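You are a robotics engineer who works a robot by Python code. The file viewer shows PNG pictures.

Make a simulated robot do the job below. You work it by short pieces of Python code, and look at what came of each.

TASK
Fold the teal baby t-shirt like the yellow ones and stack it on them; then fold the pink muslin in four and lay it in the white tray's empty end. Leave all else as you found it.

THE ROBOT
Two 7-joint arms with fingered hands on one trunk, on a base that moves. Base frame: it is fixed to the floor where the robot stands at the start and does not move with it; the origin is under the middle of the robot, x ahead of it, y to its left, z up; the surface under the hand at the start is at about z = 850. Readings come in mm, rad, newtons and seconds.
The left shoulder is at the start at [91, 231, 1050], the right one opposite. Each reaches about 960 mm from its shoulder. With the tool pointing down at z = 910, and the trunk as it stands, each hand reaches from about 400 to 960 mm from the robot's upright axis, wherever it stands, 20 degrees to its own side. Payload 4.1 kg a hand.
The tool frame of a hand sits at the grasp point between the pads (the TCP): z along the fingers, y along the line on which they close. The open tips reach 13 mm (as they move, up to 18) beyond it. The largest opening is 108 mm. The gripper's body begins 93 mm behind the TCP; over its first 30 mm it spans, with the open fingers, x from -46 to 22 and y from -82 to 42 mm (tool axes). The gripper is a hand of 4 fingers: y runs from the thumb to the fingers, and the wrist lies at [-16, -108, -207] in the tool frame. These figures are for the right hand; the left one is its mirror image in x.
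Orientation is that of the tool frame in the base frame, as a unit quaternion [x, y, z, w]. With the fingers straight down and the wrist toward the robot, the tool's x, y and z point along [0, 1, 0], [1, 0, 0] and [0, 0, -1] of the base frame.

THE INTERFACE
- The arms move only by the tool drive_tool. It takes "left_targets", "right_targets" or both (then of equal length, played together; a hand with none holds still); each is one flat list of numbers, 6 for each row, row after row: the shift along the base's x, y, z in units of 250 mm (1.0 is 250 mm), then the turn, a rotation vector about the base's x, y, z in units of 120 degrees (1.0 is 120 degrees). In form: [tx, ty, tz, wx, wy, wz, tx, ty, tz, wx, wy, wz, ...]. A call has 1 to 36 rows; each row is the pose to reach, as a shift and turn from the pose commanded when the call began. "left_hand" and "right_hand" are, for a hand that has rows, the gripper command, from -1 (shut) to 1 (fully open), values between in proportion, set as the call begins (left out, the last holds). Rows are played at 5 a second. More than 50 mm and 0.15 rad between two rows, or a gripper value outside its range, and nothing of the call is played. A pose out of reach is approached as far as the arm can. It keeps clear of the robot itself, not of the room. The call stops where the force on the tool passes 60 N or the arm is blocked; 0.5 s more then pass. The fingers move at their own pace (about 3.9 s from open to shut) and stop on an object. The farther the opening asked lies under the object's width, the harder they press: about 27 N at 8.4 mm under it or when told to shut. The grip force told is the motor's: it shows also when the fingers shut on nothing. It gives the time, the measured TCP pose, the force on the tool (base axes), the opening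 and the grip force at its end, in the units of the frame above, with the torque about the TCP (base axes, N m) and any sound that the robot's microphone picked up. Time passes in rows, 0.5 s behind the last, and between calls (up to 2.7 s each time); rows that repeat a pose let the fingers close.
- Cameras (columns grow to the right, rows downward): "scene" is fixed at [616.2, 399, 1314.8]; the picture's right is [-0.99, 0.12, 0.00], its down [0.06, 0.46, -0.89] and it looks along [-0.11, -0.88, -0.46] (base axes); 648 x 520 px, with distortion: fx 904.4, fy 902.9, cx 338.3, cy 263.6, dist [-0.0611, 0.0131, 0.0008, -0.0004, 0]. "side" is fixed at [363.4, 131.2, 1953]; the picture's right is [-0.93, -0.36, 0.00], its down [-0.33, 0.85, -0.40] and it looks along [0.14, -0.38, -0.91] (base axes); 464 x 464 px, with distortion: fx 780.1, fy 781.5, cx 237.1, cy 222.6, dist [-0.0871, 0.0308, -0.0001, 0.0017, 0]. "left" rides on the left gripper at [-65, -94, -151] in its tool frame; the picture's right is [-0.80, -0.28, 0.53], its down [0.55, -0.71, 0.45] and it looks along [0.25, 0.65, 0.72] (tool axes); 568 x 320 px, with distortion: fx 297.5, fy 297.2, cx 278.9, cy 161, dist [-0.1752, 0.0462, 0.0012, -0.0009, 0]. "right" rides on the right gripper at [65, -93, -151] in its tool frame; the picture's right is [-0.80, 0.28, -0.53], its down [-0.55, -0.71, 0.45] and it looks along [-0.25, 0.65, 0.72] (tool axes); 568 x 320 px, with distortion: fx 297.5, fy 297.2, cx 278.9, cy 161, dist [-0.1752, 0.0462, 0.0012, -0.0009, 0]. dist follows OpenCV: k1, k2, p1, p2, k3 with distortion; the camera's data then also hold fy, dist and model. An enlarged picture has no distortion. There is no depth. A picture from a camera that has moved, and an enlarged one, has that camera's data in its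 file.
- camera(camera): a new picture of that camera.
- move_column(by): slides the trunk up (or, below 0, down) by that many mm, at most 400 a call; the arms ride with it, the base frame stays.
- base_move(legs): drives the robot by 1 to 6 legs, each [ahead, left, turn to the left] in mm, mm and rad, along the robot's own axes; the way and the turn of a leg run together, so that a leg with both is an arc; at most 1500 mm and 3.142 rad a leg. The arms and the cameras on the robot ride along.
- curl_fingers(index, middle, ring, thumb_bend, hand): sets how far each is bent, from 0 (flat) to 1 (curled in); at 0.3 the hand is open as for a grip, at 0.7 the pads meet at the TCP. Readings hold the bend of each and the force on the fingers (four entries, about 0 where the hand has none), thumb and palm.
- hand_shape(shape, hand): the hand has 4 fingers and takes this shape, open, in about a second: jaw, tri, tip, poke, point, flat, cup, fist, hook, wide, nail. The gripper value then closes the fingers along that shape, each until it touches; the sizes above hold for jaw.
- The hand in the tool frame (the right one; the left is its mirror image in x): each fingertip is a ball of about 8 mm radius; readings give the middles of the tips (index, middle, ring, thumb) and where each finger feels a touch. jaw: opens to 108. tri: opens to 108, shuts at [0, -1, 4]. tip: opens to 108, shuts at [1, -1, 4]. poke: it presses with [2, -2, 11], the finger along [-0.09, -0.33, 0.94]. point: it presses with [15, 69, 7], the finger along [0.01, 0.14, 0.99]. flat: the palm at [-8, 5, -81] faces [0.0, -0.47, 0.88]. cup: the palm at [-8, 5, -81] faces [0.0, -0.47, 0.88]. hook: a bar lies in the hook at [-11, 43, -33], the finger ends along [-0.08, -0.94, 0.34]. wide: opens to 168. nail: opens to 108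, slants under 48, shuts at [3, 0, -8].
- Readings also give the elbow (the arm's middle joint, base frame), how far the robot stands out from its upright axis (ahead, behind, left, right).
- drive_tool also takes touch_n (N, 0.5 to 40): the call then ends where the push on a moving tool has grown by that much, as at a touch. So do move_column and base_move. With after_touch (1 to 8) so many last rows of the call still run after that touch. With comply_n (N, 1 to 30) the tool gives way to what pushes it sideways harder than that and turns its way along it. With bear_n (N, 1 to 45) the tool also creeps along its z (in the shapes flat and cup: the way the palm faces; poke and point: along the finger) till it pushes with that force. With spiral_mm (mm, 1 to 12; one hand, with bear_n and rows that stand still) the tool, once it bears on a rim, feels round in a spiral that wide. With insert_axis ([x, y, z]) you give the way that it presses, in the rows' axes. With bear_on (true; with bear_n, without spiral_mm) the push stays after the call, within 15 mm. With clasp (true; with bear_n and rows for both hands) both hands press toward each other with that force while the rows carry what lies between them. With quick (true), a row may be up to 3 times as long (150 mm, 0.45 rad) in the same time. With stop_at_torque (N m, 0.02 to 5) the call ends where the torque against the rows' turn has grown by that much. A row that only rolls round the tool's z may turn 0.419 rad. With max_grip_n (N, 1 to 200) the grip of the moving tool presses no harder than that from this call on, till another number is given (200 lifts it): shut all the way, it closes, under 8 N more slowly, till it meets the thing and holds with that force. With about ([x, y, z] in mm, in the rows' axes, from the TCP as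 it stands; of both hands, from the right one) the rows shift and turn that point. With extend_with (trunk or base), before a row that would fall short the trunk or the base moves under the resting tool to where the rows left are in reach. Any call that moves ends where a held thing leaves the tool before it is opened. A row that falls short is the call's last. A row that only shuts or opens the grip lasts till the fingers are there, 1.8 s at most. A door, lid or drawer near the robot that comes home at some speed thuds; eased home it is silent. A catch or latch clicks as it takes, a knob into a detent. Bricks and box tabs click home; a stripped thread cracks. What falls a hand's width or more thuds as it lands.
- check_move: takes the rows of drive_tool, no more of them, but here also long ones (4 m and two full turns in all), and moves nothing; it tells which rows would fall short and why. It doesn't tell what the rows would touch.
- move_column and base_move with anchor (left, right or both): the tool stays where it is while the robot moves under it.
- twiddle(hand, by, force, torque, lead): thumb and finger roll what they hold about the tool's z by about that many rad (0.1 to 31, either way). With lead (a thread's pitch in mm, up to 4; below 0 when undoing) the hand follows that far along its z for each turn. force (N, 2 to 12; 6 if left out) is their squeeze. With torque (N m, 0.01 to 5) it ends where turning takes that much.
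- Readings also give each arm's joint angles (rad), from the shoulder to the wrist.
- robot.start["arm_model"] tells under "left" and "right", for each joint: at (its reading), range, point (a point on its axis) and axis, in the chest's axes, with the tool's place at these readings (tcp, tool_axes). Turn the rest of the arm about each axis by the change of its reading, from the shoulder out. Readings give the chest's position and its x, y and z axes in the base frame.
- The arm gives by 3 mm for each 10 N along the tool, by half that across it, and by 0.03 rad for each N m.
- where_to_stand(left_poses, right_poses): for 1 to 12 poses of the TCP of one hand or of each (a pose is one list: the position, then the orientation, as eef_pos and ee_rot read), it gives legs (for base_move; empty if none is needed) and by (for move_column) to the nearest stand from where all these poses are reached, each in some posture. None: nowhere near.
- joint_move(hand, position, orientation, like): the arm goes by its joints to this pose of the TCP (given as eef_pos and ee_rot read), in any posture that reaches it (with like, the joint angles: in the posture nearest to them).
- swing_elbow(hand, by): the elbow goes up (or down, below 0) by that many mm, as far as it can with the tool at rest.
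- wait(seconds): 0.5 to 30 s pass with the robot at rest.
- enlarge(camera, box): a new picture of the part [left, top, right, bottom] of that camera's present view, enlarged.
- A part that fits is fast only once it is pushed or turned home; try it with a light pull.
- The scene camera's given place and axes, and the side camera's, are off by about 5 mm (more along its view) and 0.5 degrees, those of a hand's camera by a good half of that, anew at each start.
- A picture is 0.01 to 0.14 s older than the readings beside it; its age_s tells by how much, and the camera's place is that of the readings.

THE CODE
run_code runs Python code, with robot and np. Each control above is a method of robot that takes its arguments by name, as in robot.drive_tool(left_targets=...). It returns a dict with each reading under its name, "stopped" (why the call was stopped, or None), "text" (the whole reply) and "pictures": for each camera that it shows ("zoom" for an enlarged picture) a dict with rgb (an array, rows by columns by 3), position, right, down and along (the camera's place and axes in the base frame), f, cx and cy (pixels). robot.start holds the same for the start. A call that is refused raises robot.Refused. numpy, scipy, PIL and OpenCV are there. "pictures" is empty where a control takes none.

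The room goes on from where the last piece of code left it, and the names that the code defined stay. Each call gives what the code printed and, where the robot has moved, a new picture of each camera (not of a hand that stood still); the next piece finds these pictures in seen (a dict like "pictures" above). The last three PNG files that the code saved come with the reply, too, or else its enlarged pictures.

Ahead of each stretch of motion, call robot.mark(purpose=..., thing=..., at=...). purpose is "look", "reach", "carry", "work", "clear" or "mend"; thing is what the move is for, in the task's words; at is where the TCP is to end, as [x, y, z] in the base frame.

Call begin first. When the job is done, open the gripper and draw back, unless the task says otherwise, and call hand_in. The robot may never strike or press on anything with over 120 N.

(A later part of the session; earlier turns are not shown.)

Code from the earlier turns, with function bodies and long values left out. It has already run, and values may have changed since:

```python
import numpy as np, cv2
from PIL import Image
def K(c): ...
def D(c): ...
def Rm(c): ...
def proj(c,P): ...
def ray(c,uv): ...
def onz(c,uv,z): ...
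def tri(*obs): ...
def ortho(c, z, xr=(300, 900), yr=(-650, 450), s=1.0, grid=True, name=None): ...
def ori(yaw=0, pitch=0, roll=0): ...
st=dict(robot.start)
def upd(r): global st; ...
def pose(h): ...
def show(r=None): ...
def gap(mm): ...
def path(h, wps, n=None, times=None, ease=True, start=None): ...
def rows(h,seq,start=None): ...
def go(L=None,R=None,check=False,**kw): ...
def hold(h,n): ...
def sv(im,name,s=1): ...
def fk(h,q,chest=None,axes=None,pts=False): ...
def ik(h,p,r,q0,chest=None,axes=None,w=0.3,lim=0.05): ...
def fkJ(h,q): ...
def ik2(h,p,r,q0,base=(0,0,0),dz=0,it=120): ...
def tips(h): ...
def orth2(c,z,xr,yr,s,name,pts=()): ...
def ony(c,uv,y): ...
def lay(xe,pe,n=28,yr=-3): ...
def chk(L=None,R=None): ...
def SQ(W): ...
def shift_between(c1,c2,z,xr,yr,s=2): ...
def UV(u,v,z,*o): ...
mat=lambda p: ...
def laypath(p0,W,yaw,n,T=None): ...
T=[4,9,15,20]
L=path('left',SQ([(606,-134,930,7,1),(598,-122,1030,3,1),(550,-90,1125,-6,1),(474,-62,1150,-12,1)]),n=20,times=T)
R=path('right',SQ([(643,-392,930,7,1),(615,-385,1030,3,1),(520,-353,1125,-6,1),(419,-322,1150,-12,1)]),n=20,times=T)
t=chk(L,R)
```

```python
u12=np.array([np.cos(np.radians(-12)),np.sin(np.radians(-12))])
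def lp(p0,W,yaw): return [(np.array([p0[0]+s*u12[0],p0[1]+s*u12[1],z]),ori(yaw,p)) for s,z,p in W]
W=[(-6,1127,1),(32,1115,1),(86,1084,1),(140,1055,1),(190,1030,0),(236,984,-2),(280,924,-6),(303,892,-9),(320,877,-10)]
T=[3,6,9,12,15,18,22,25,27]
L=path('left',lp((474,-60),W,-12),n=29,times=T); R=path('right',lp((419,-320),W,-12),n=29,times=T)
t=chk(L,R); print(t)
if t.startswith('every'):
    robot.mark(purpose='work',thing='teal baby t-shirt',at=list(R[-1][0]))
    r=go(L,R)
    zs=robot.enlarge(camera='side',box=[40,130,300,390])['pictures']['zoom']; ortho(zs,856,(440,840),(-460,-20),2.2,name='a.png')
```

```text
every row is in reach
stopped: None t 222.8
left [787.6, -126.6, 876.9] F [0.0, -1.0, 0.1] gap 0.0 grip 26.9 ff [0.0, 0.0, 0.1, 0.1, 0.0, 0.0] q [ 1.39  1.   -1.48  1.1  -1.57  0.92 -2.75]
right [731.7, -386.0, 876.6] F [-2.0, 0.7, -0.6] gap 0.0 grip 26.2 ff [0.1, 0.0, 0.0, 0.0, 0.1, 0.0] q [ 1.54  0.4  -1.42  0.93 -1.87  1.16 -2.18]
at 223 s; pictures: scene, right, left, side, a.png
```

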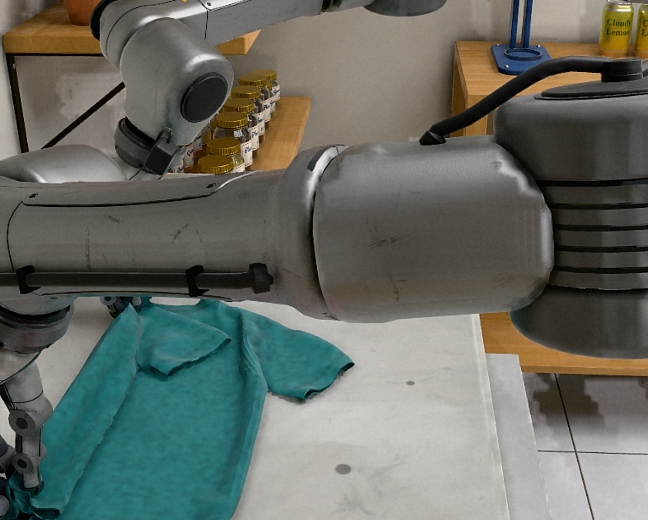

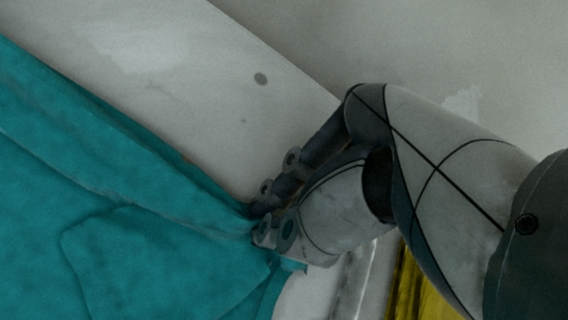

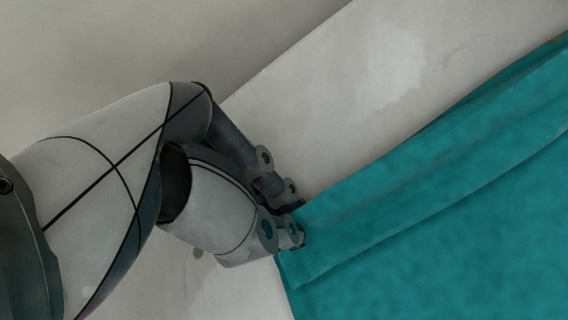

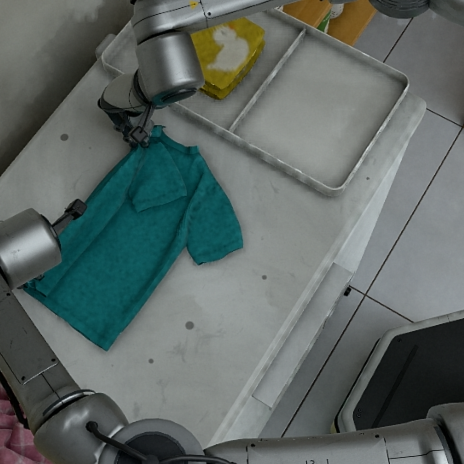

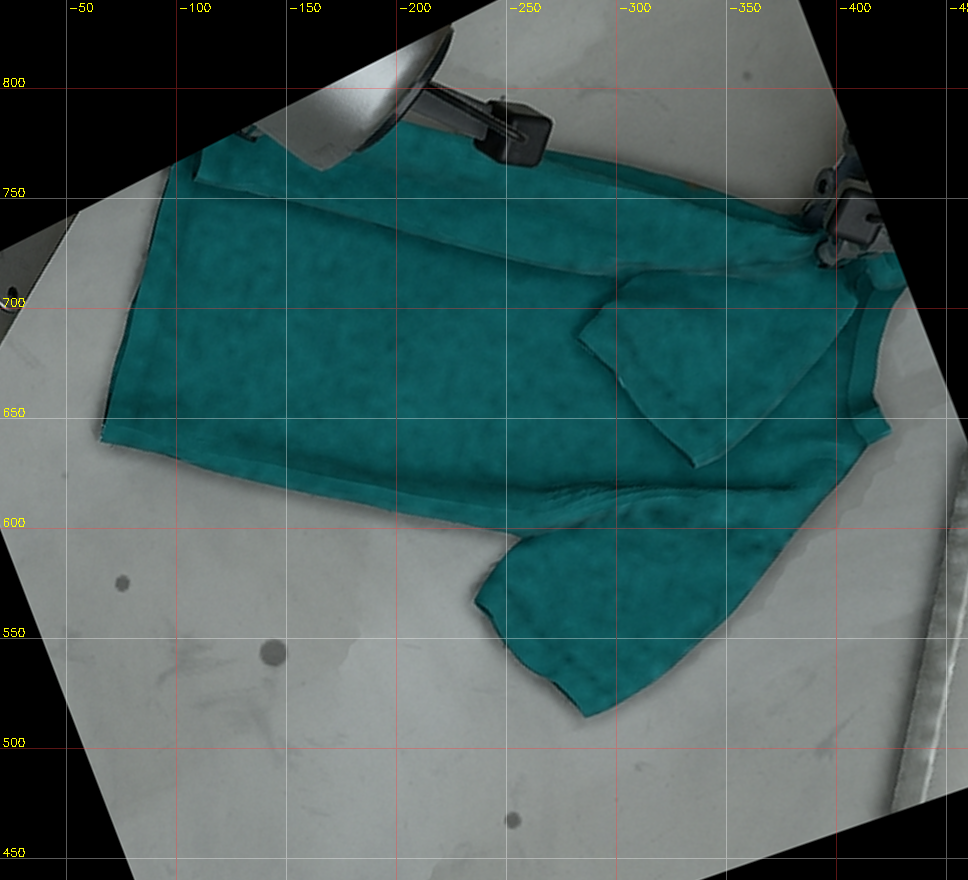

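```python
pl,rl=pose('left'); pr,rr=pose('right')
W=[(6,878,-8),(16,876,-3),(26,876,0),(28,900,2)]
T=[3,5,7,10,15,19]
L=path('left',lp(pl,W,-12)+SQ([(700,-100,935,-12,2),(645,-88,900,-12,1)]),n=19,times=T,ease=False)
R=path('right',lp(pr,W,-12)+SQ([(620,-320,935,-18,2),(552,-272,900,-25,1)]),n=19,times=T,ease=False)
t=chk(L,R); print(t)
if t.startswith('every'):
    robot.mark(purpose='reach',thing='teal baby t-shirt',at=[552,-272,900])
    r=go(L,R,left_hand=gap(34),right_hand=gap(34))
    P=np.r_[tips('left'),tips('right')]; print(np.round(P))
    zs=robot.enlarge(camera='side',box=[0,110,280,390])['pictures']['zoom']; orth2(zs,857,(440,840),(-460,-20),2.2,'a.png',P)
    zc=robot.enlarge(camera='scene',box=[0,250,400,520])['pictures']['zoom']; sv(np.clip(zc['rgb']*1.3,0,255).astype(np.uint8),'b.png',1.5)
```

```text
every row is in reach
stopped: None t 227.1
left [645.2, -87.9, 899.6] F [0.3, -0.5, 0.3] gap 34.5 grip 0.2 ff [0.1, 0.1, 0.1, 0.1, 0.1, 0.0] q [ 1.43  1.4  -1.55  1.87 -2.01  0.82 -2.15]
right [551.7, -272.3, 899.6] F [-0.8, -2.0, -2.0] gap 34.5 grip 0.0 ff [0.1, 0.0, 0.0, 0.0, 0.0, 0.0] q [ 1.73  0.3  -1.51  1.58 -2.05  1.56 -1.19]
[[ 667. -102.  897.]
 [ 672.  -84.  896.]
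 [ 675.  -67.  900.]
 [ 621.  -80.  896.]
 [ 577. -277.  896.]
 [ 569. -291.  896.]
 [ 562. -308.  900.]
 [ 527. -264.  897.]]
at 227 s; pictures: scene, right, left, side, a.png, b.png
```

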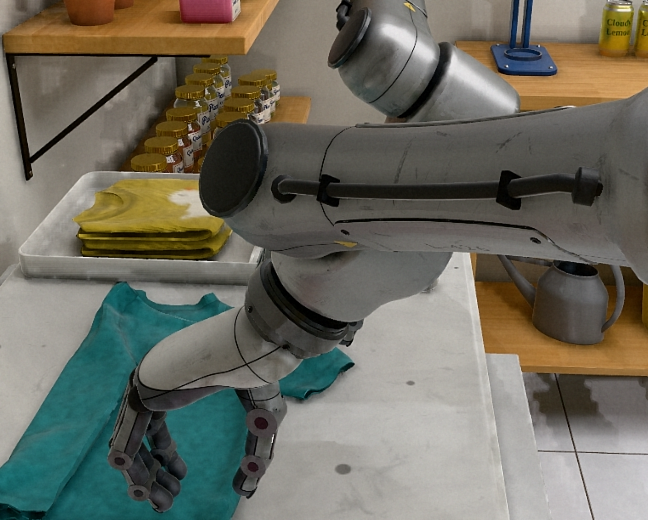

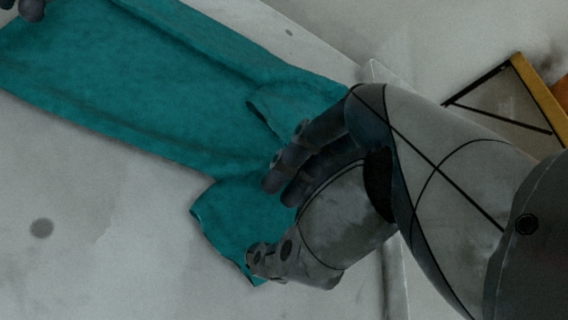

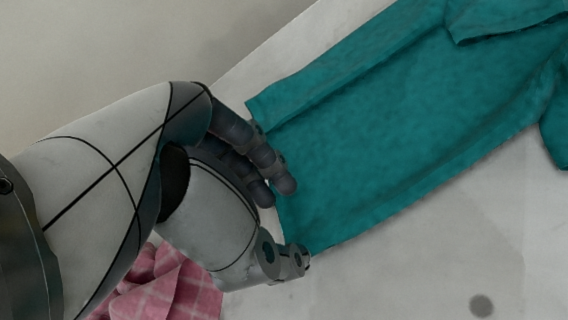

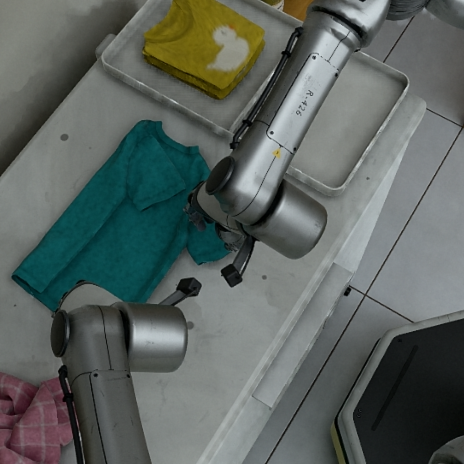

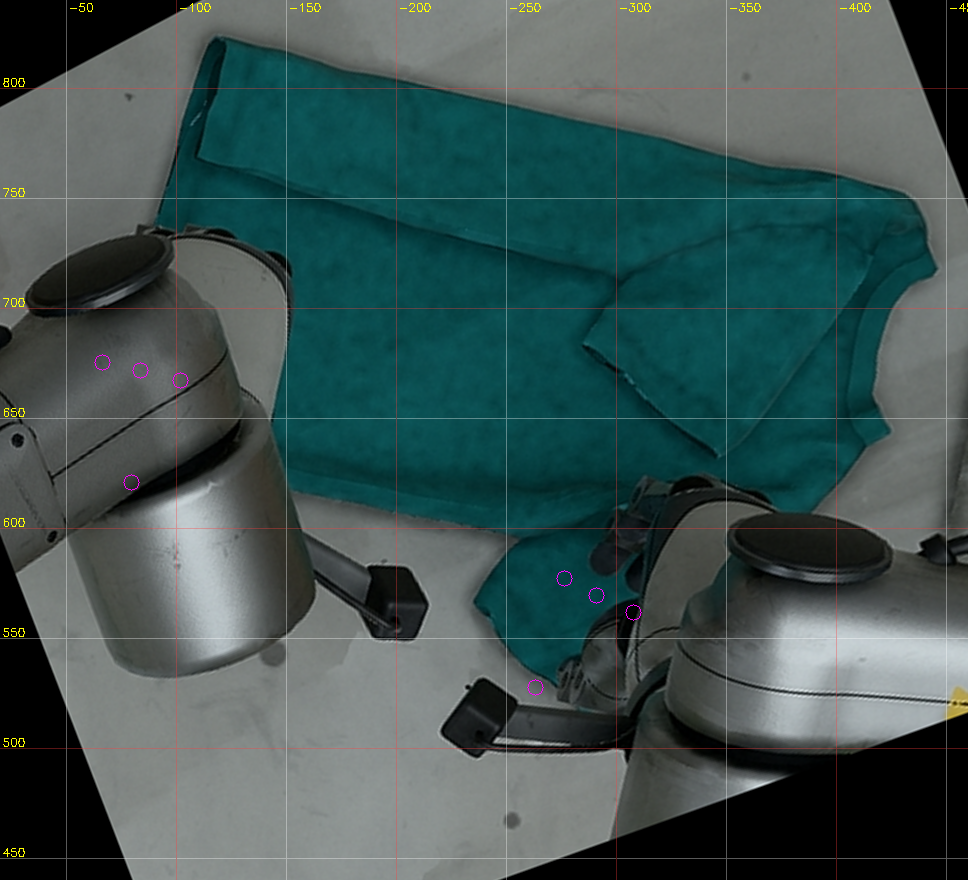

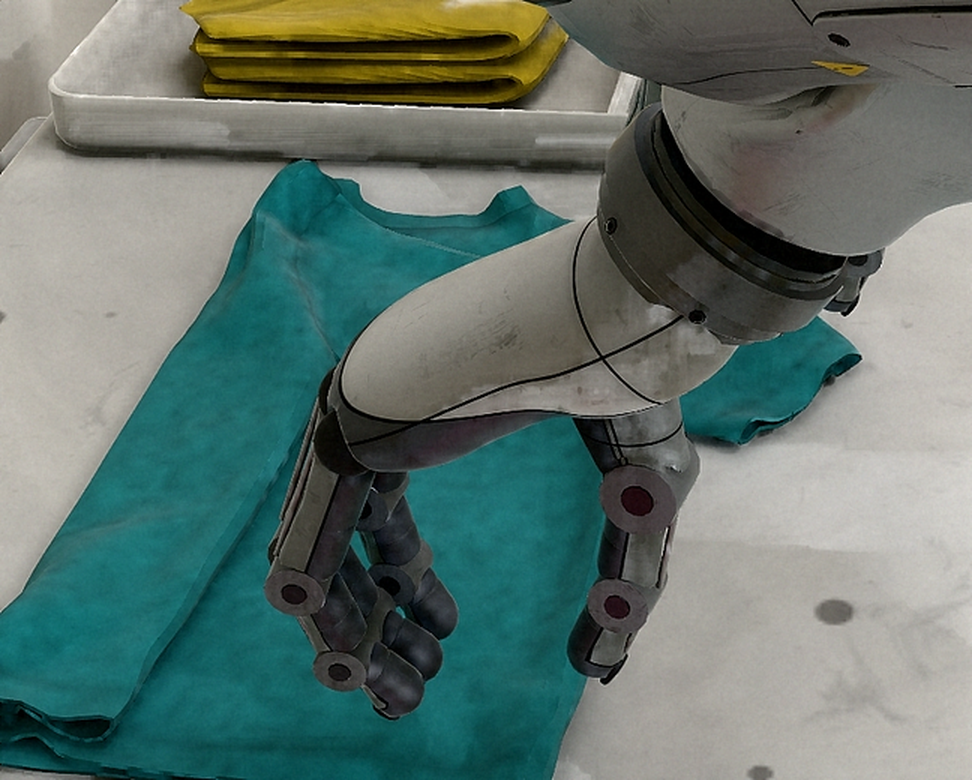

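```python
a=orth2(seen['left'],855,(490,840),(-300,-40),2,None,P); b=orth2(seen['right'],855,(490,840),(-400,-140),2,None,P)
Image.fromarray(np.hstack([a,b])).save('a.png')
```

```text
at 227 s; pictures: a.png
```

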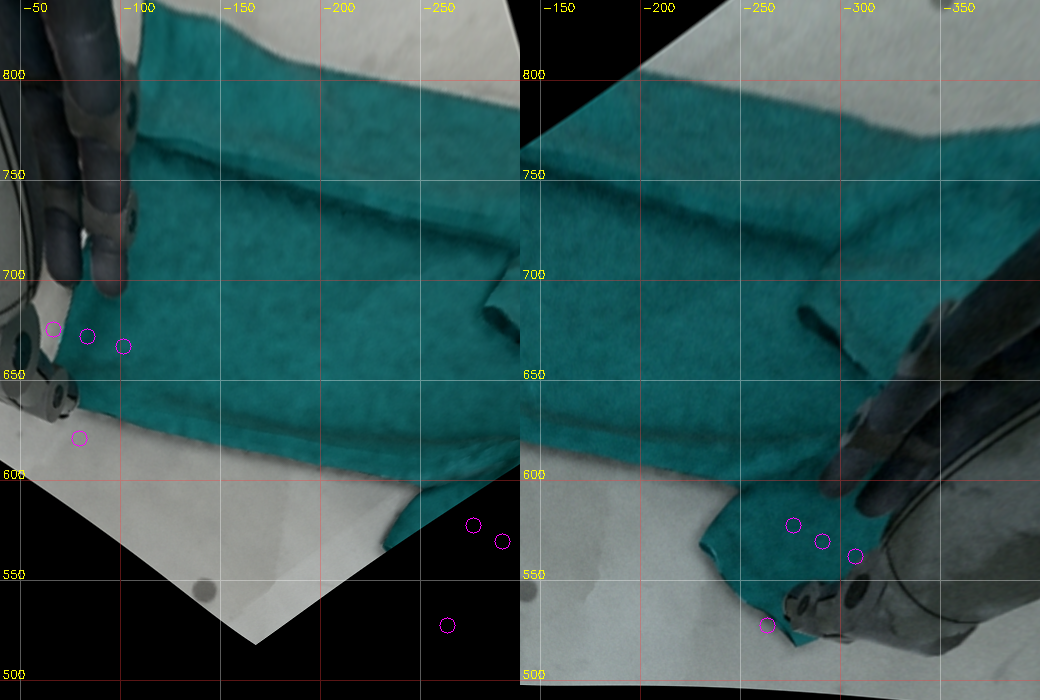

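```python
robot.mark(purpose='reach',thing='teal baby t-shirt',at=[547,-268,864])
L=SQ([(645,-90,886,-12,2)]+[(644.5,-91,876,-12,2)]*7); R=SQ([(549,-270,886,-25,2)]+[(547,-268,876,-25,2)]*7)
r=go(L,R,bear_n=7)
robot.mark(purpose='work',thing='teal baby t-shirt',at=[561,-274,864])
pl,rl=pose('left'); pr,rr=pose('right')
u=[.3,.6,.85,1,1,1,1,1]
r=go([(pl+np.array([15,-3.2,0])*k,ori(-12,2+3*k)) for k in u],[(pr+np.array([14,-6.5,0])*k,ori(-25,2+3*k)) for k in u],bear_n=7,left_hand=-1,right_hand=-1)
robot.enlarge(camera='left',box=[230,130,480,320]); robot.enlarge(camera='right',box=[120,130,370,320])
```

```text
stopped: None t 229.0
left [644.8, -91.1, 863.8] F [0.2, 1.9, 3.9] gap 34.5 grip 0.0 ff [0.1, 0.0, 0.0, 0.1, 1.8, 0.1] q [ 1.36  1.36 -1.55  1.87 -2.13  0.79 -2.06]
right [547.6, -268.9, 863.0] F [-1.9, -0.3, 7.1] gap 35.1 grip 0.1 ff [0.1, 0.0, 0.1, 0.1, 5.8, 0.0] q [ 1.69  0.26 -1.56  1.58 -2.11  1.53 -1.14]
stopped: None t 231.1
left [658.6, -94.7, 865.5] F [-2.6, 1.7, 7.4] gap 0.0 grip 27.2 ff [0.1, 0.1, 0.0, 0.1, 5.8, 0.1] q [ 1.35  1.34 -1.53  1.86 -2.19  0.78 -2.03]
right [560.3, -274.6, 864.8] F [-5.2, -0.1, 5.9] gap 0.0 grip 23.2 ff [0.1, 0.0, 0.0, 0.1, 3.8, 0.0] q [ 1.7   0.26 -1.58  1.56 -2.15  1.54 -1.14]
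at 232 s; pictures: scene, right, left, side, 265_zoom.png, 266_zoom.png
```

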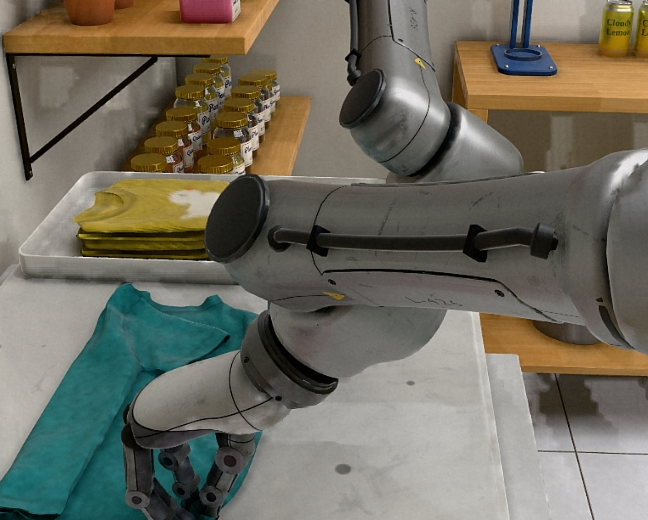

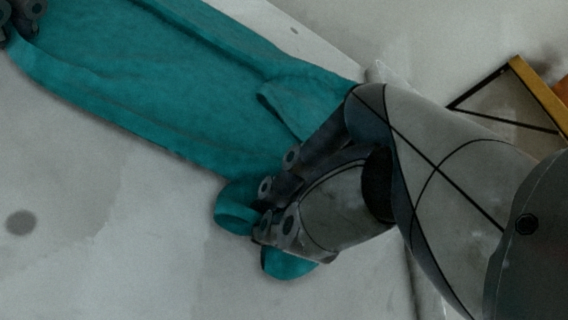

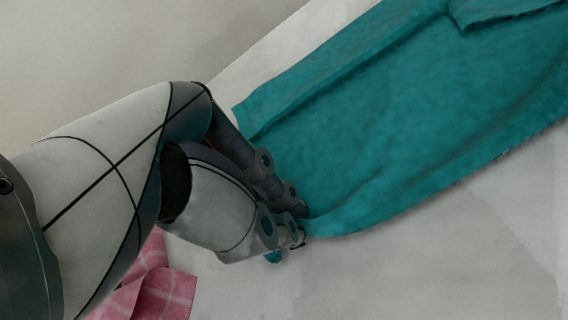

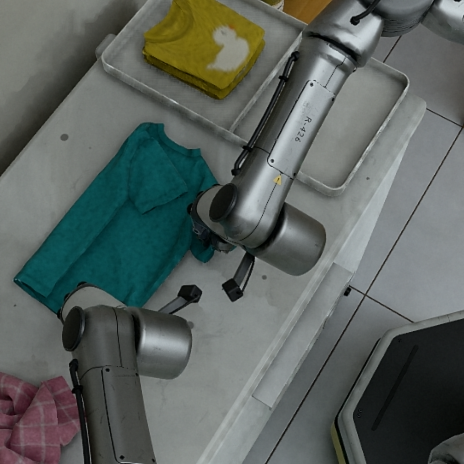

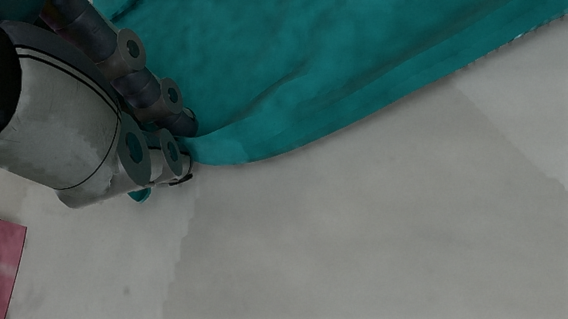

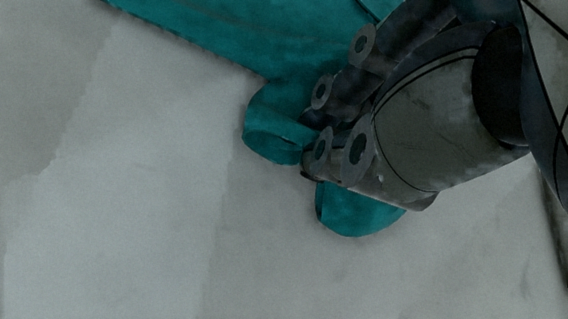

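```python
U=np.array([0.976,-0.218]);V=np.array([0.218,0.976])
def UV(u,v,z,*o): p=u*U+v*V; return (p[0],p[1],z)+tuple(o)
def uv(p): return np.round([np.dot(p[:2],U),np.dot(p[:2],V)],1)
T=[3,6,9,12,15]
R=path('right',SQ([UV(621,-146,900,-24,3),UV(652,-146,927,-20,-4),UV(692,-146,933,-15,-12),UV(729,-146,914,-9,-20),UV(751,-146,884,-5,-26)]),n=15,times=T)
L=path('left',SQ([UV(668,51,880,-12,2),UV(681,51,892,-12,-7),UV(698,51,895,-12,-16),UV(716,51,888,-12,-24),UV(729,51,876,-12,-30)]),n=15,times=T)
t=chk(L,R); print(t)
if t.startswith('every'):
    robot.mark(purpose='work',thing='teal baby t-shirt',at=list(R[-1][0]))
    r=go(L,R)
    zs=robot.enlarge(camera='side',box=[0,110,280,390])['pictures']['zoom']; orth2(zs,858,(560,840),(-460,-20),2.2,'a.png')
    a=orth2(r['pictures']['left'],858,(600,840),(-300,-40),2,None); b=orth2(r['pictures']['right'],858,(600,840),(-400,-140),2,None)
    Image.fromarray(np.hstack([a,b])).save('b.png')
```

```text
every row is in reach
stopped: None t 236.1
left [724.0, -109.0, 872.7] F [1.4, 0.4, -0.9] gap 0.0 grip 27.3 ff [0.1, 0.1, 0.1, 0.0, 0.0, 0.0] q [ 1.42  0.97 -1.55  1.03 -1.39  1.22 -2.86]
right [702.7, -306.8, 879.6] F [0.1, 0.0, -0.4] gap 0.0 grip 27.0 ff [0.0, 0.0, 0.1, 0.0, 0.0, 0.1] q [ 1.58  0.14 -1.35  0.52 -1.64  1.33 -2.52]
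Traceback (most recent call last):
  File "code86", line 13, in <module>
    a=orth2(r['pictures']['left'],858,(600,840),(-300,-40),2,None); b=orth2(r['pictures']['right'],858,(600,840),(-400,-140),2,None)
            ~~~~~~~~~~~~~^^^^^^^^
KeyError: 'left'
at 237 s; pictures: scene, right, left, side, a.png
```

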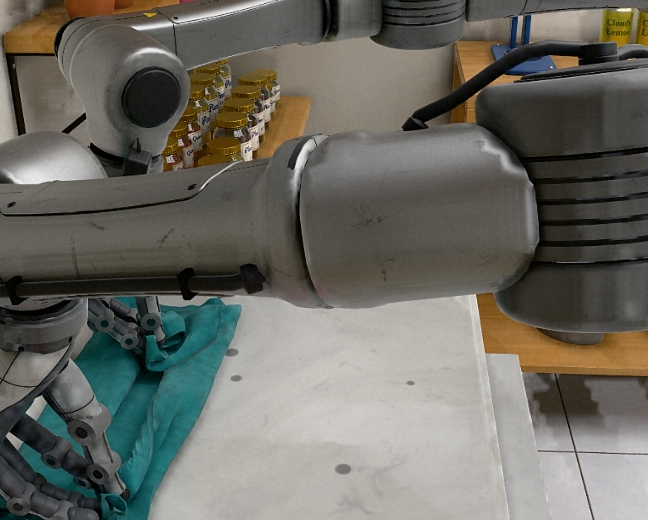

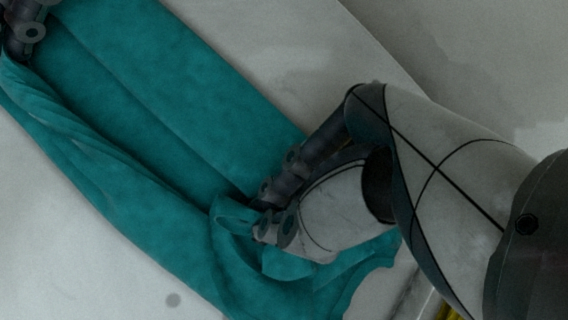

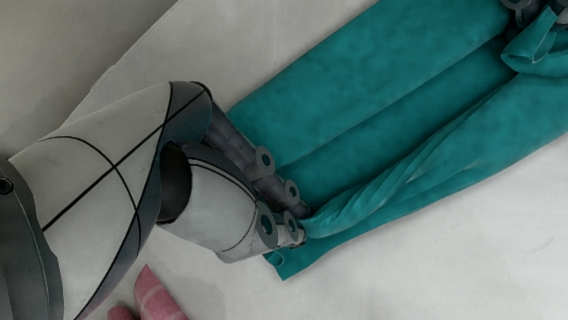

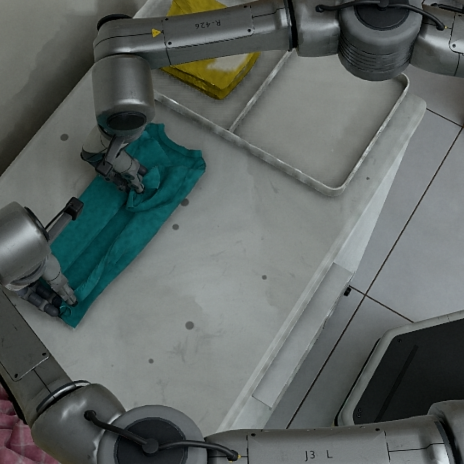

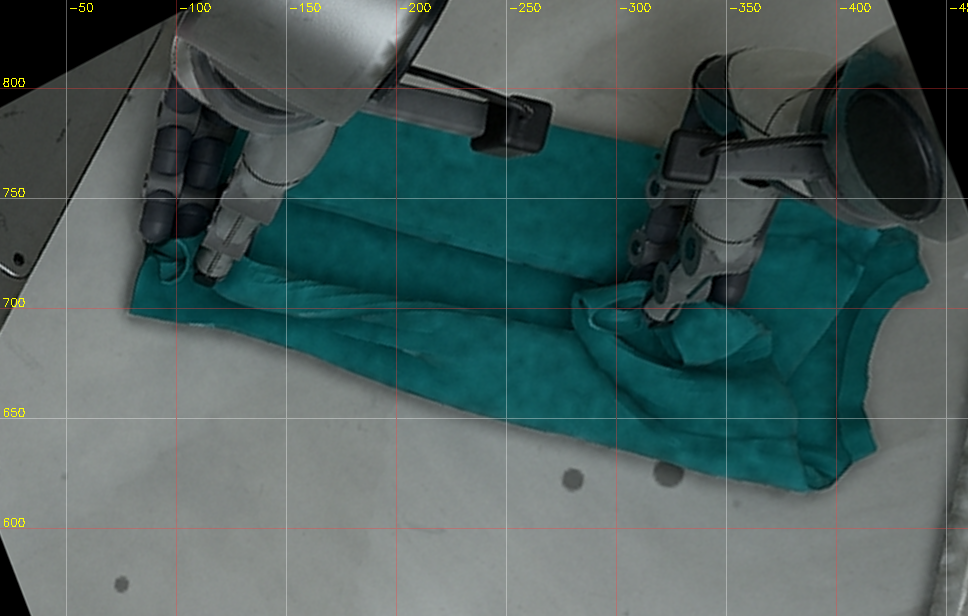

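```python
T=[3,6,10,13,16,19]
R=path('right',SQ([UV(753,-146,886,-6,-14),UV(754,-146,882,-10,8),UV(797,-146,880.5,-10,8),UV(832,-146,880.5,-10,8),UV(836,-150,910,-10,8),UV(790,-165,945,-10,5)]),n=19,times=T,ease=False)
L=path('left',SQ([UV(733,51,877,-12,-20),UV(742,51,875,-12,-5),UV(765,51,875,-12,3),UV(782,51,876,-12,4),UV(786,48,905,-12,4),UV(770,40,945,-12,4)]),n=19,times=T,ease=False)
t=chk(L,R); print(t)
if t.startswith('every'):
    robot.mark(purpose='clear',thing='teal baby t-shirt',at=list(R[-1][0]))
    r=go(L,R,left_hand=gap(24),right_hand=gap(42))
    zs=robot.enlarge(camera='side',box=[0,110,280,390])['pictures']['zoom']; orth2(zs,858,(560,840),(-460,-20),2.2,'a.png')
    zc=robot.enlarge(camera='scene',box=[0,250,330,520])['pictures']['zoom']; sv(np.clip(zc['rgb']*1.3,0,255).astype(np.uint8),'b.png',1.5)
```

```text
every row is in reach
stopped: None t 245.0
left [759.6, -128.2, 946.2] F [-0.2, 0.6, 0.1] gap 24.9 grip 0.0 ff [0.1, 0.0, 0.0, 0.0, 0.1, 0.1] q [ 1.51  1.19 -1.54  1.48 -1.82  0.8  -2.4 ]
right [734.2, -333.4, 945.5] F [1.0, 1.3, -0.8] gap 41.7 grip 0.1 ff [0.0, 0.1, 0.0, 0.0, 0.0, 0.0] q [ 1.7   0.4  -1.5   1.14 -2.04  1.13 -1.89]
at 245 s; pictures: scene, right, left, side, a.png, b.png
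```

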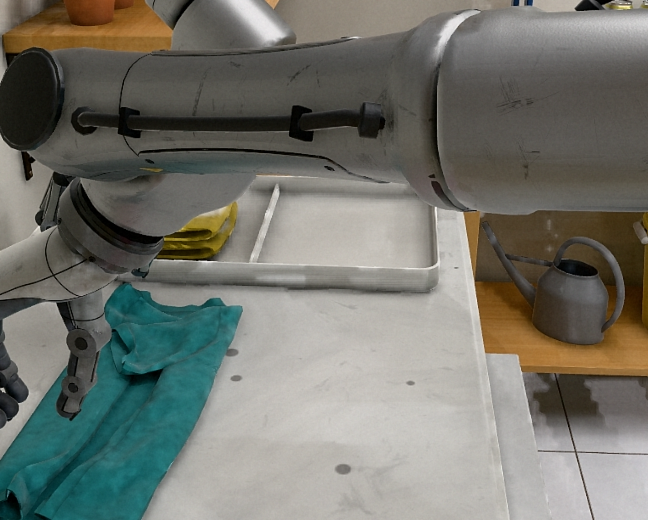

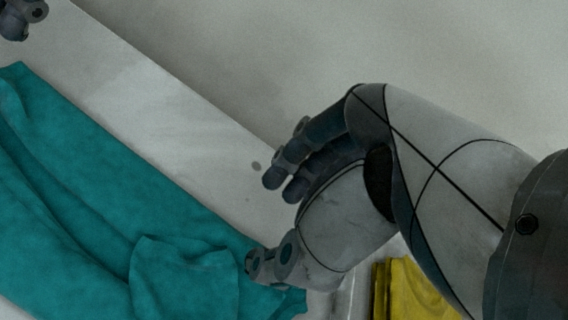

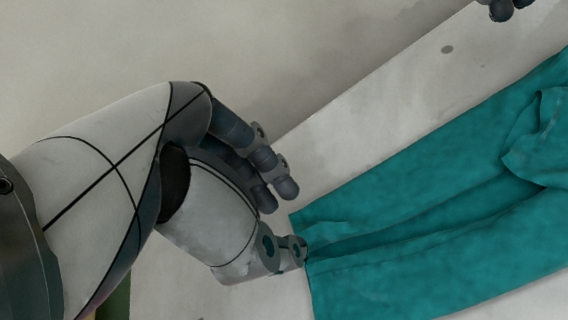

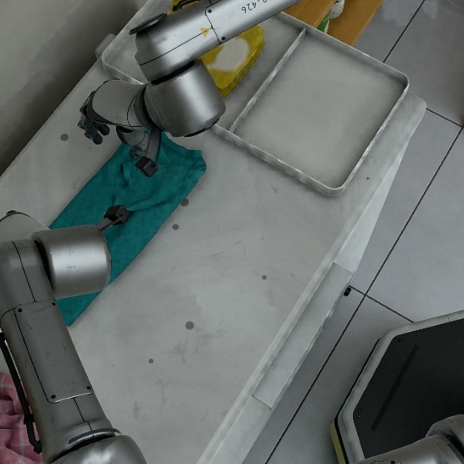

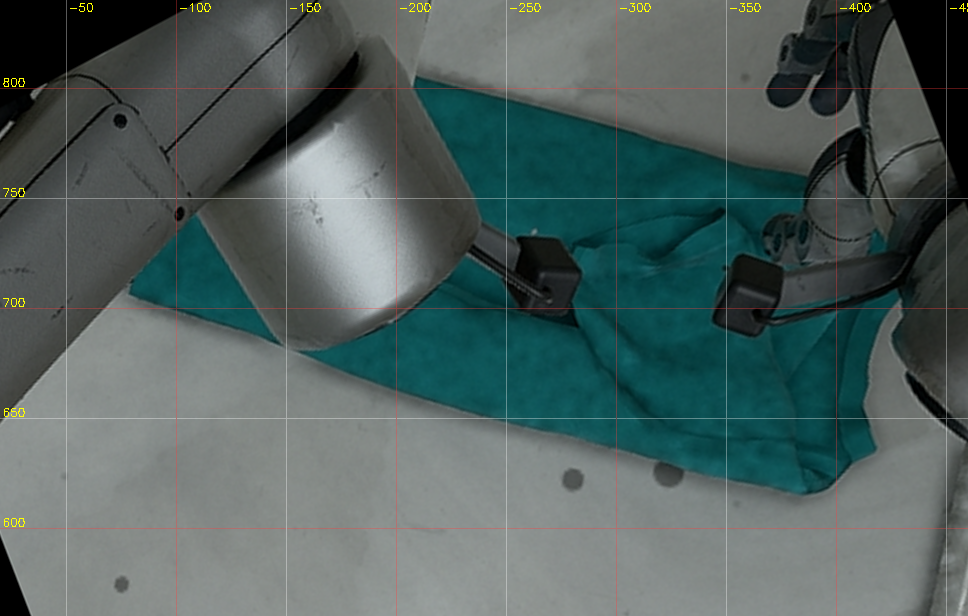

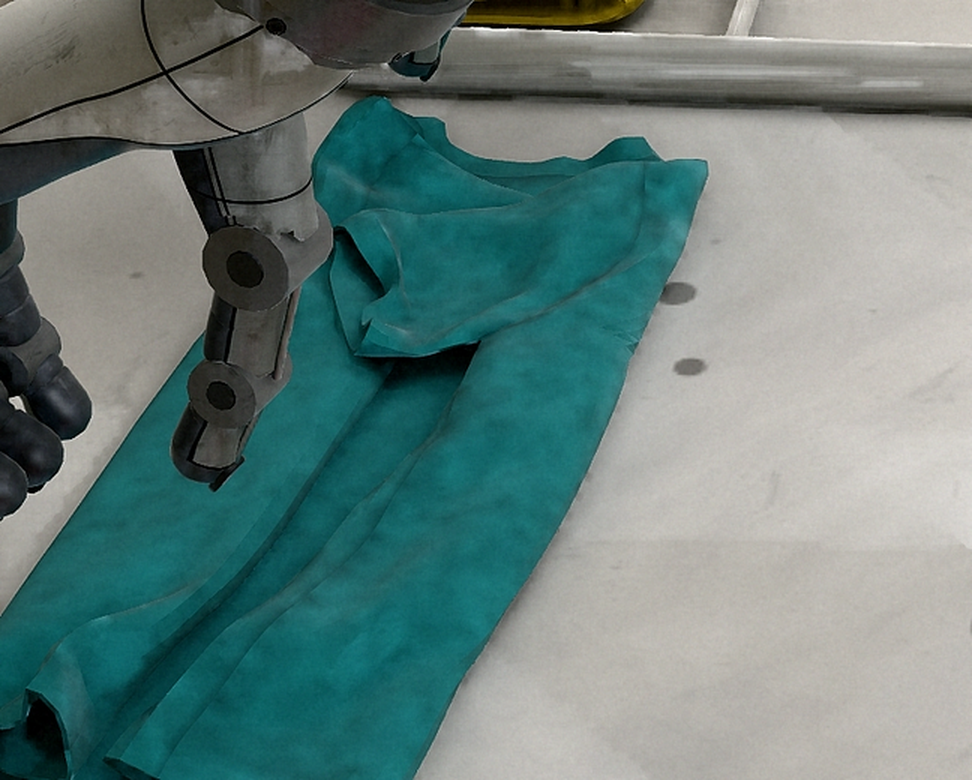

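```python
a=orth2(seen['left'],858,(600,840),(-340,-60),2.2,None); b=orth2(seen['right'],858,(600,840),(-440,-60),2.2,None)
Image.fromarray(np.hstack([a,b])).save('a.png')
z=robot.enlarge(camera='left',box=[270,170,470,320])['pictures']['zoom']; sv(np.clip(z['rgb']*1.3,0,255).astype(np.uint8),'b.png',1.7)
z=robot.enlarge(camera='right',box=[0,40,200,240])['pictures']['zoom']; sv(np.clip(z['rgb']*1.5,0,255).astype(np.uint8),'c.png',1.7)
```

```text
at 245 s; pictures: a.png, b.png, c.png
```

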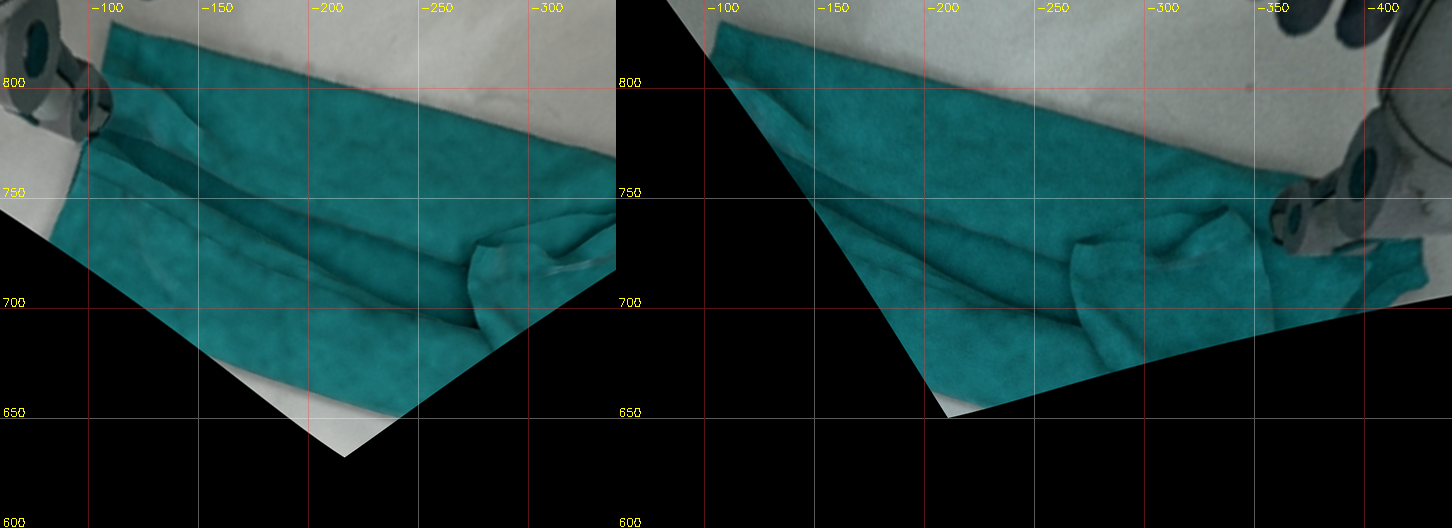

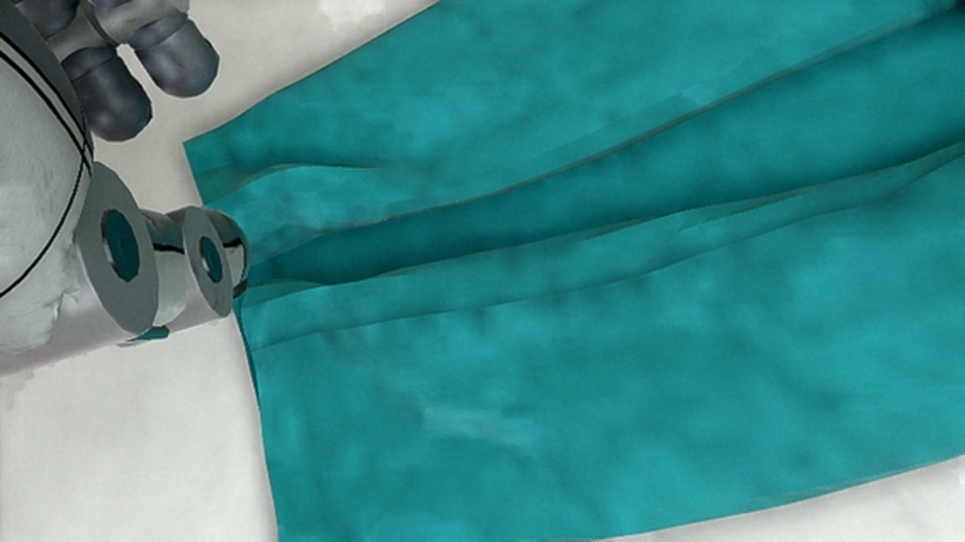

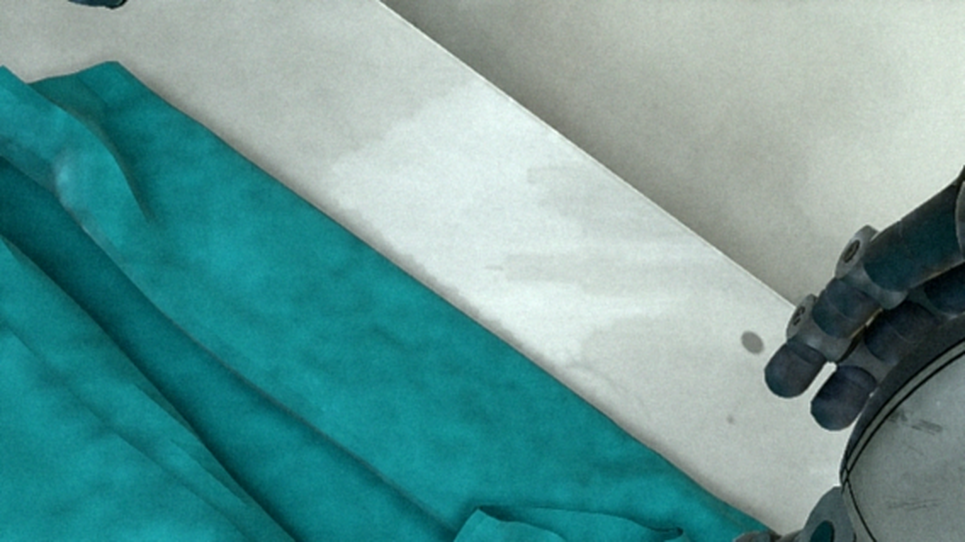

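```python
A0=np.array(UV(765,25,0)[:2]); B0=np.array(UV(756,-211,0)[:2])
c0=(A0+B0)/2; half=np.linalg.norm(A0-B0)/2; h0=np.degrees(np.arctan2(*(A0-B0)[::-1])); c1=np.array([608,-278.]); h1=-9
print(A0,B0,half,h0)
def turnseq(n,zl,zr):
    L=[];R=[]
    for k in range(1,n+1):
        s=k/n; s=0.5*s+0.5*(0.5-0.5*np.cos(np.pi*s))
        c=c0+(c1-c0)*s; h=np.radians(h0+(h1-h0)*s); d=np.array([np.cos(h),np.sin(h)])*(half+1.0*s)
        L.append((np.r_[c+d,zl],ori(-2-24*s,0))); R.append((np.r_[c-d,zr],ori(0-6*s,0)))
    return L,R
La=path('left',SQ([(A0[0],A0[1],915,-2,0),(A0[0],A0[1],878,-2,0)]),n=5); Ra=path('right',SQ([(B0[0],B0[1],915,0,0),(B0[0],B0[1],880,0,0)]),n=5)
L,R=turnseq(18,864,866)
print(chk(La+L,Ra+R))
```

```text
[ 752.09 -142.37] [ 691.858 -370.744] 118.09167805141904 75.22509915965114
every row is in reach
at 245 s; pictures: scene, side
```

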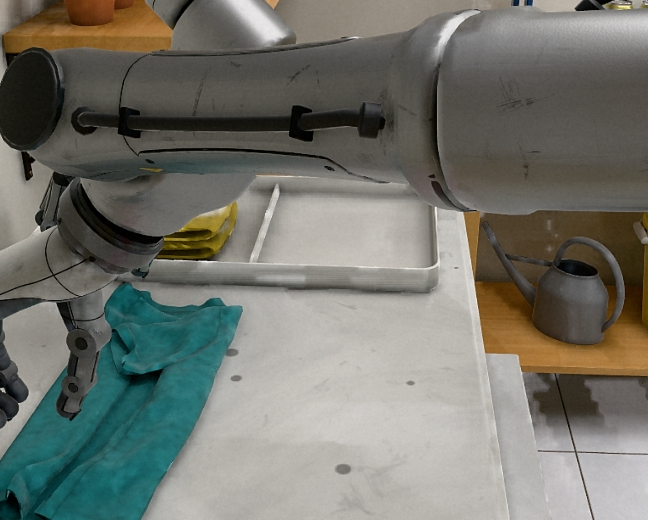

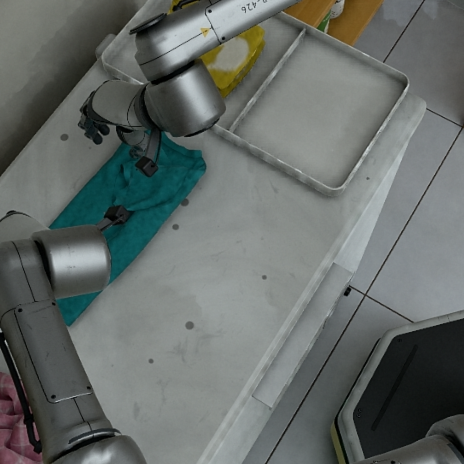

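```python
robot.mark(purpose='work',thing='teal baby t-shirt',at=[492,-260,866])
r=upd(robot.hand_shape(shape='poke',hand='left')); r=upd(robot.hand_shape(shape='poke',hand='right'))
print(st['left_fingertips'],st['right_fingertips'])
La=path('left',SQ([(A0[0]+3,A0[1],912,-2,0),(A0[0]+4,A0[1]+1,872,-2,0)]),n=6); Ra=path('right',SQ([(B0[0]+6,B0[1]+3,912,0,0),(B0[0]+4,B0[1]-1,874,0,0)]),n=6)
r=go(La,Ra)
r=go(hold('left',5),hold('right',5),bear_n=5)
print(np.round(tips('left')[0]),np.round(tips('right')[0]))
```

```text
[[-2.2, 0.0, 4.2], [10.7, -3.8, -51.4], [27.4, -7.3, -59.6], [-6.0, -4.2, -43.9]] [[2.7, 2.9, 4.1], [-9.9, -4.3, -46.8], [-27.2, -7.4, -55.5], [5.4, -0.2, -42.1]]
stopped: None t 250.7
left [756.4, -141.0, 871.5] F [0.1, 0.2, 0.1] gap 0.0 grip 0.0 ff [0.1, 0.1, 0.0, 0.0, 0.0, 0.0] q [ 1.47  1.07 -1.61  1.44 -1.96  0.86 -2.1 ]
right [697.5, -371.1, 873.7] F [-1.1, -1.4, -0.2] gap 0.0 grip 0.1 ff [0.0, 0.1, 0.1, 0.0, 0.0, 0.1] q [ 1.58  0.52 -1.52  1.28 -2.02  1.   -2.01]
stopped: None t 252.2
left [753.7, -140.8, 863.0] F [1.6, 0.3, 2.2] gap 0.0 grip 0.1 ff [0.1, 0.0, 0.0, 0.0, 0.0, 0.0] q [ 1.46  1.07 -1.61  1.44 -1.98  0.85 -2.08]
right [693.4, -372.1, 864.1] F [-0.2, -0.7, 2.2] gap 0.0 grip 0.0 ff [0.1, 0.1, 0.1, 0.0, 0.1, 0.1] q [ 1.57  0.52 -1.53  1.29 -2.04  0.99 -1.99]
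[ 754. -143.  859.] [ 695. -370.  861.]
at 252 s; pictures: scene, right, left, side
```

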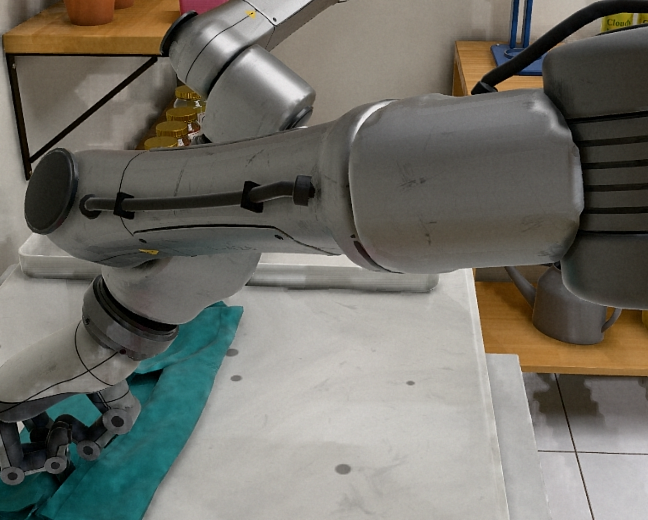

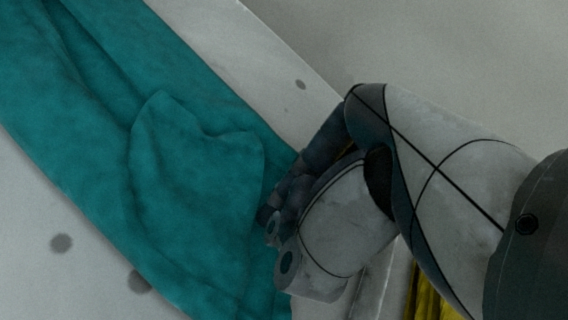

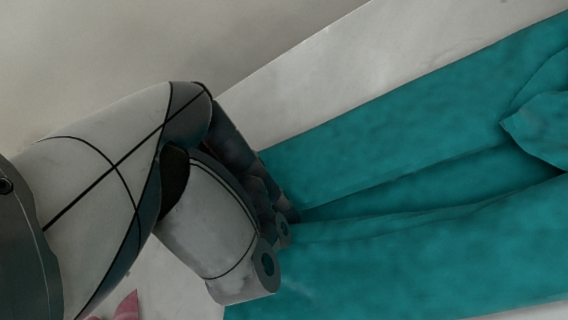

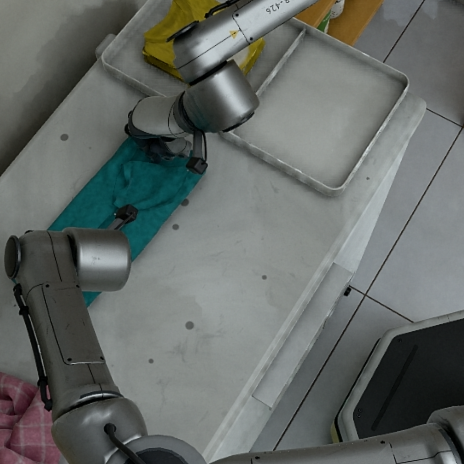

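```python
A0=pose('left')[0][:2]; B0=pose('right')[0][:2]
c0=(A0+B0)/2; half=np.linalg.norm(A0-B0)/2; h0=np.degrees(np.arctan2(*(A0-B0)[::-1]))
L,R=turnseq(22,pose('left')[0][2],pose('right')[0][2])
t=chk(L,R); print(t)
if t.startswith('every'):
    robot.mark(purpose='work',thing='teal baby t-shirt',at=list(R[-1][0]))
    r=go(L,R,bear_n=5)
```

```text
every row is in reach
stopped: None t 257.3
left [726.8, -296.1, 862.8] F [1.0, 1.8, 7.0] gap 0.0 grip 0.1 ff [0.0, 0.0, 0.0, 0.0, 0.0, 0.0] q [ 1.48  0.85 -1.56  1.38 -1.89  0.76 -2.38]
right [487.5, -259.9, 862.6] F [1.3, -2.1, 3.4] gap 0.0 grip 0.0 ff [0.0, 0.0, 0.0, 0.0, 0.1, 0.0] q [ 1.66  0.33 -1.52  1.83 -2.19  1.46 -1.27]
at 257 s; pictures: scene, right, left, side
```

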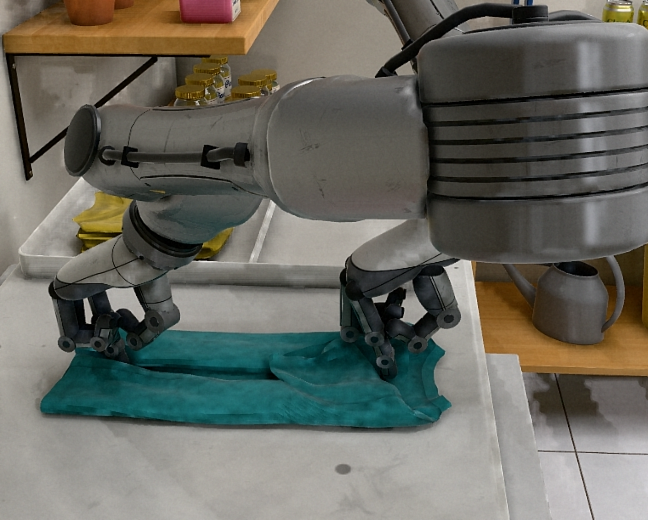

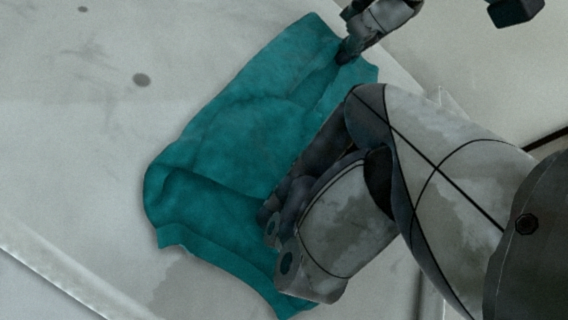

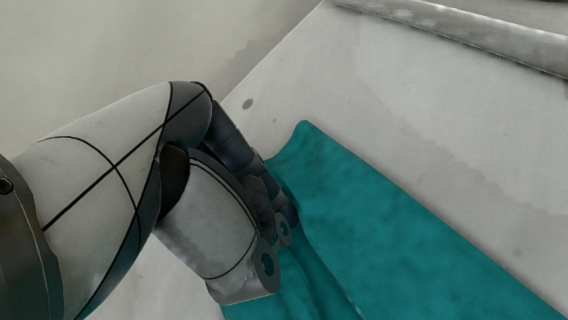

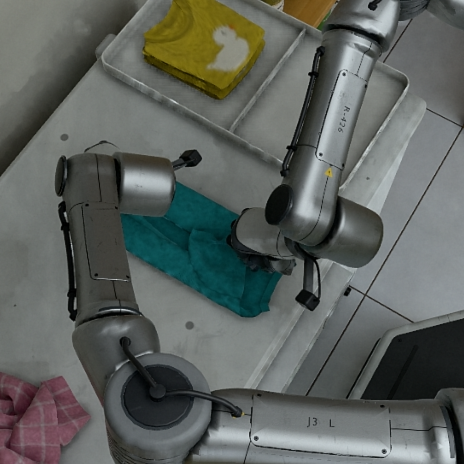

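```python
robot.mark(purpose='reach',thing='teal baby t-shirt',at=[700,-380,940])
L=path('left',SQ([(728,-294,895,-26,0),(745,-235,935,-26,4)]),n=10); R=path('right',SQ([(490,-262,897,-6,0),(590,-345,945,2,4),(690,-385,940,6,4)]),n=10)
t=chk(L,R); print(t)
if t.startswith('every'):
    r=go(L,R)
    r=upd(robot.hand_shape(shape='jaw',hand='left')); r=upd(robot.hand_shape(shape='jaw',hand='right'))
    cl=robot.camera(camera='left')['pictures']['left']; cr=robot.camera(camera='right')['pictures']['right']
    a=orth2(cl,858,(560,840),(-420,-190),2.2,None); b=orth2(cr,858,(560,840),(-420,-190),2.2,None)
    Image.fromarray(np.hstack([a,b])).save('a.png')
    zc=robot.enlarge(camera='scene',box=[20,270,470,460])['pictures']['zoom']; ortho(zc,858,(400,840),(-420,-150),2.2,name='b.png')
```

```text
every row is in reach
stopped: None t 260.6
left [744.7, -235.4, 931.9] F [-0.9, 0.2, 0.0] gap 0.0 grip 0.0 ff [0.0, 0.0, 0.1, 0.0, 0.1, 0.1] q [ 1.51  1.03 -1.51  1.45 -1.79  0.76 -2.53]
right [690.4, -384.3, 938.2] F [-3.3, -0.6, -1.4] gap 0.0 grip 0.1 ff [0.0, 0.0, 0.0, 0.0, 0.1, 0.0] q [ 1.63  0.64 -1.48  1.42 -2.01  0.98 -2.1 ]
at 262 s; pictures: scene, right, left, side, a.png, b.png
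```

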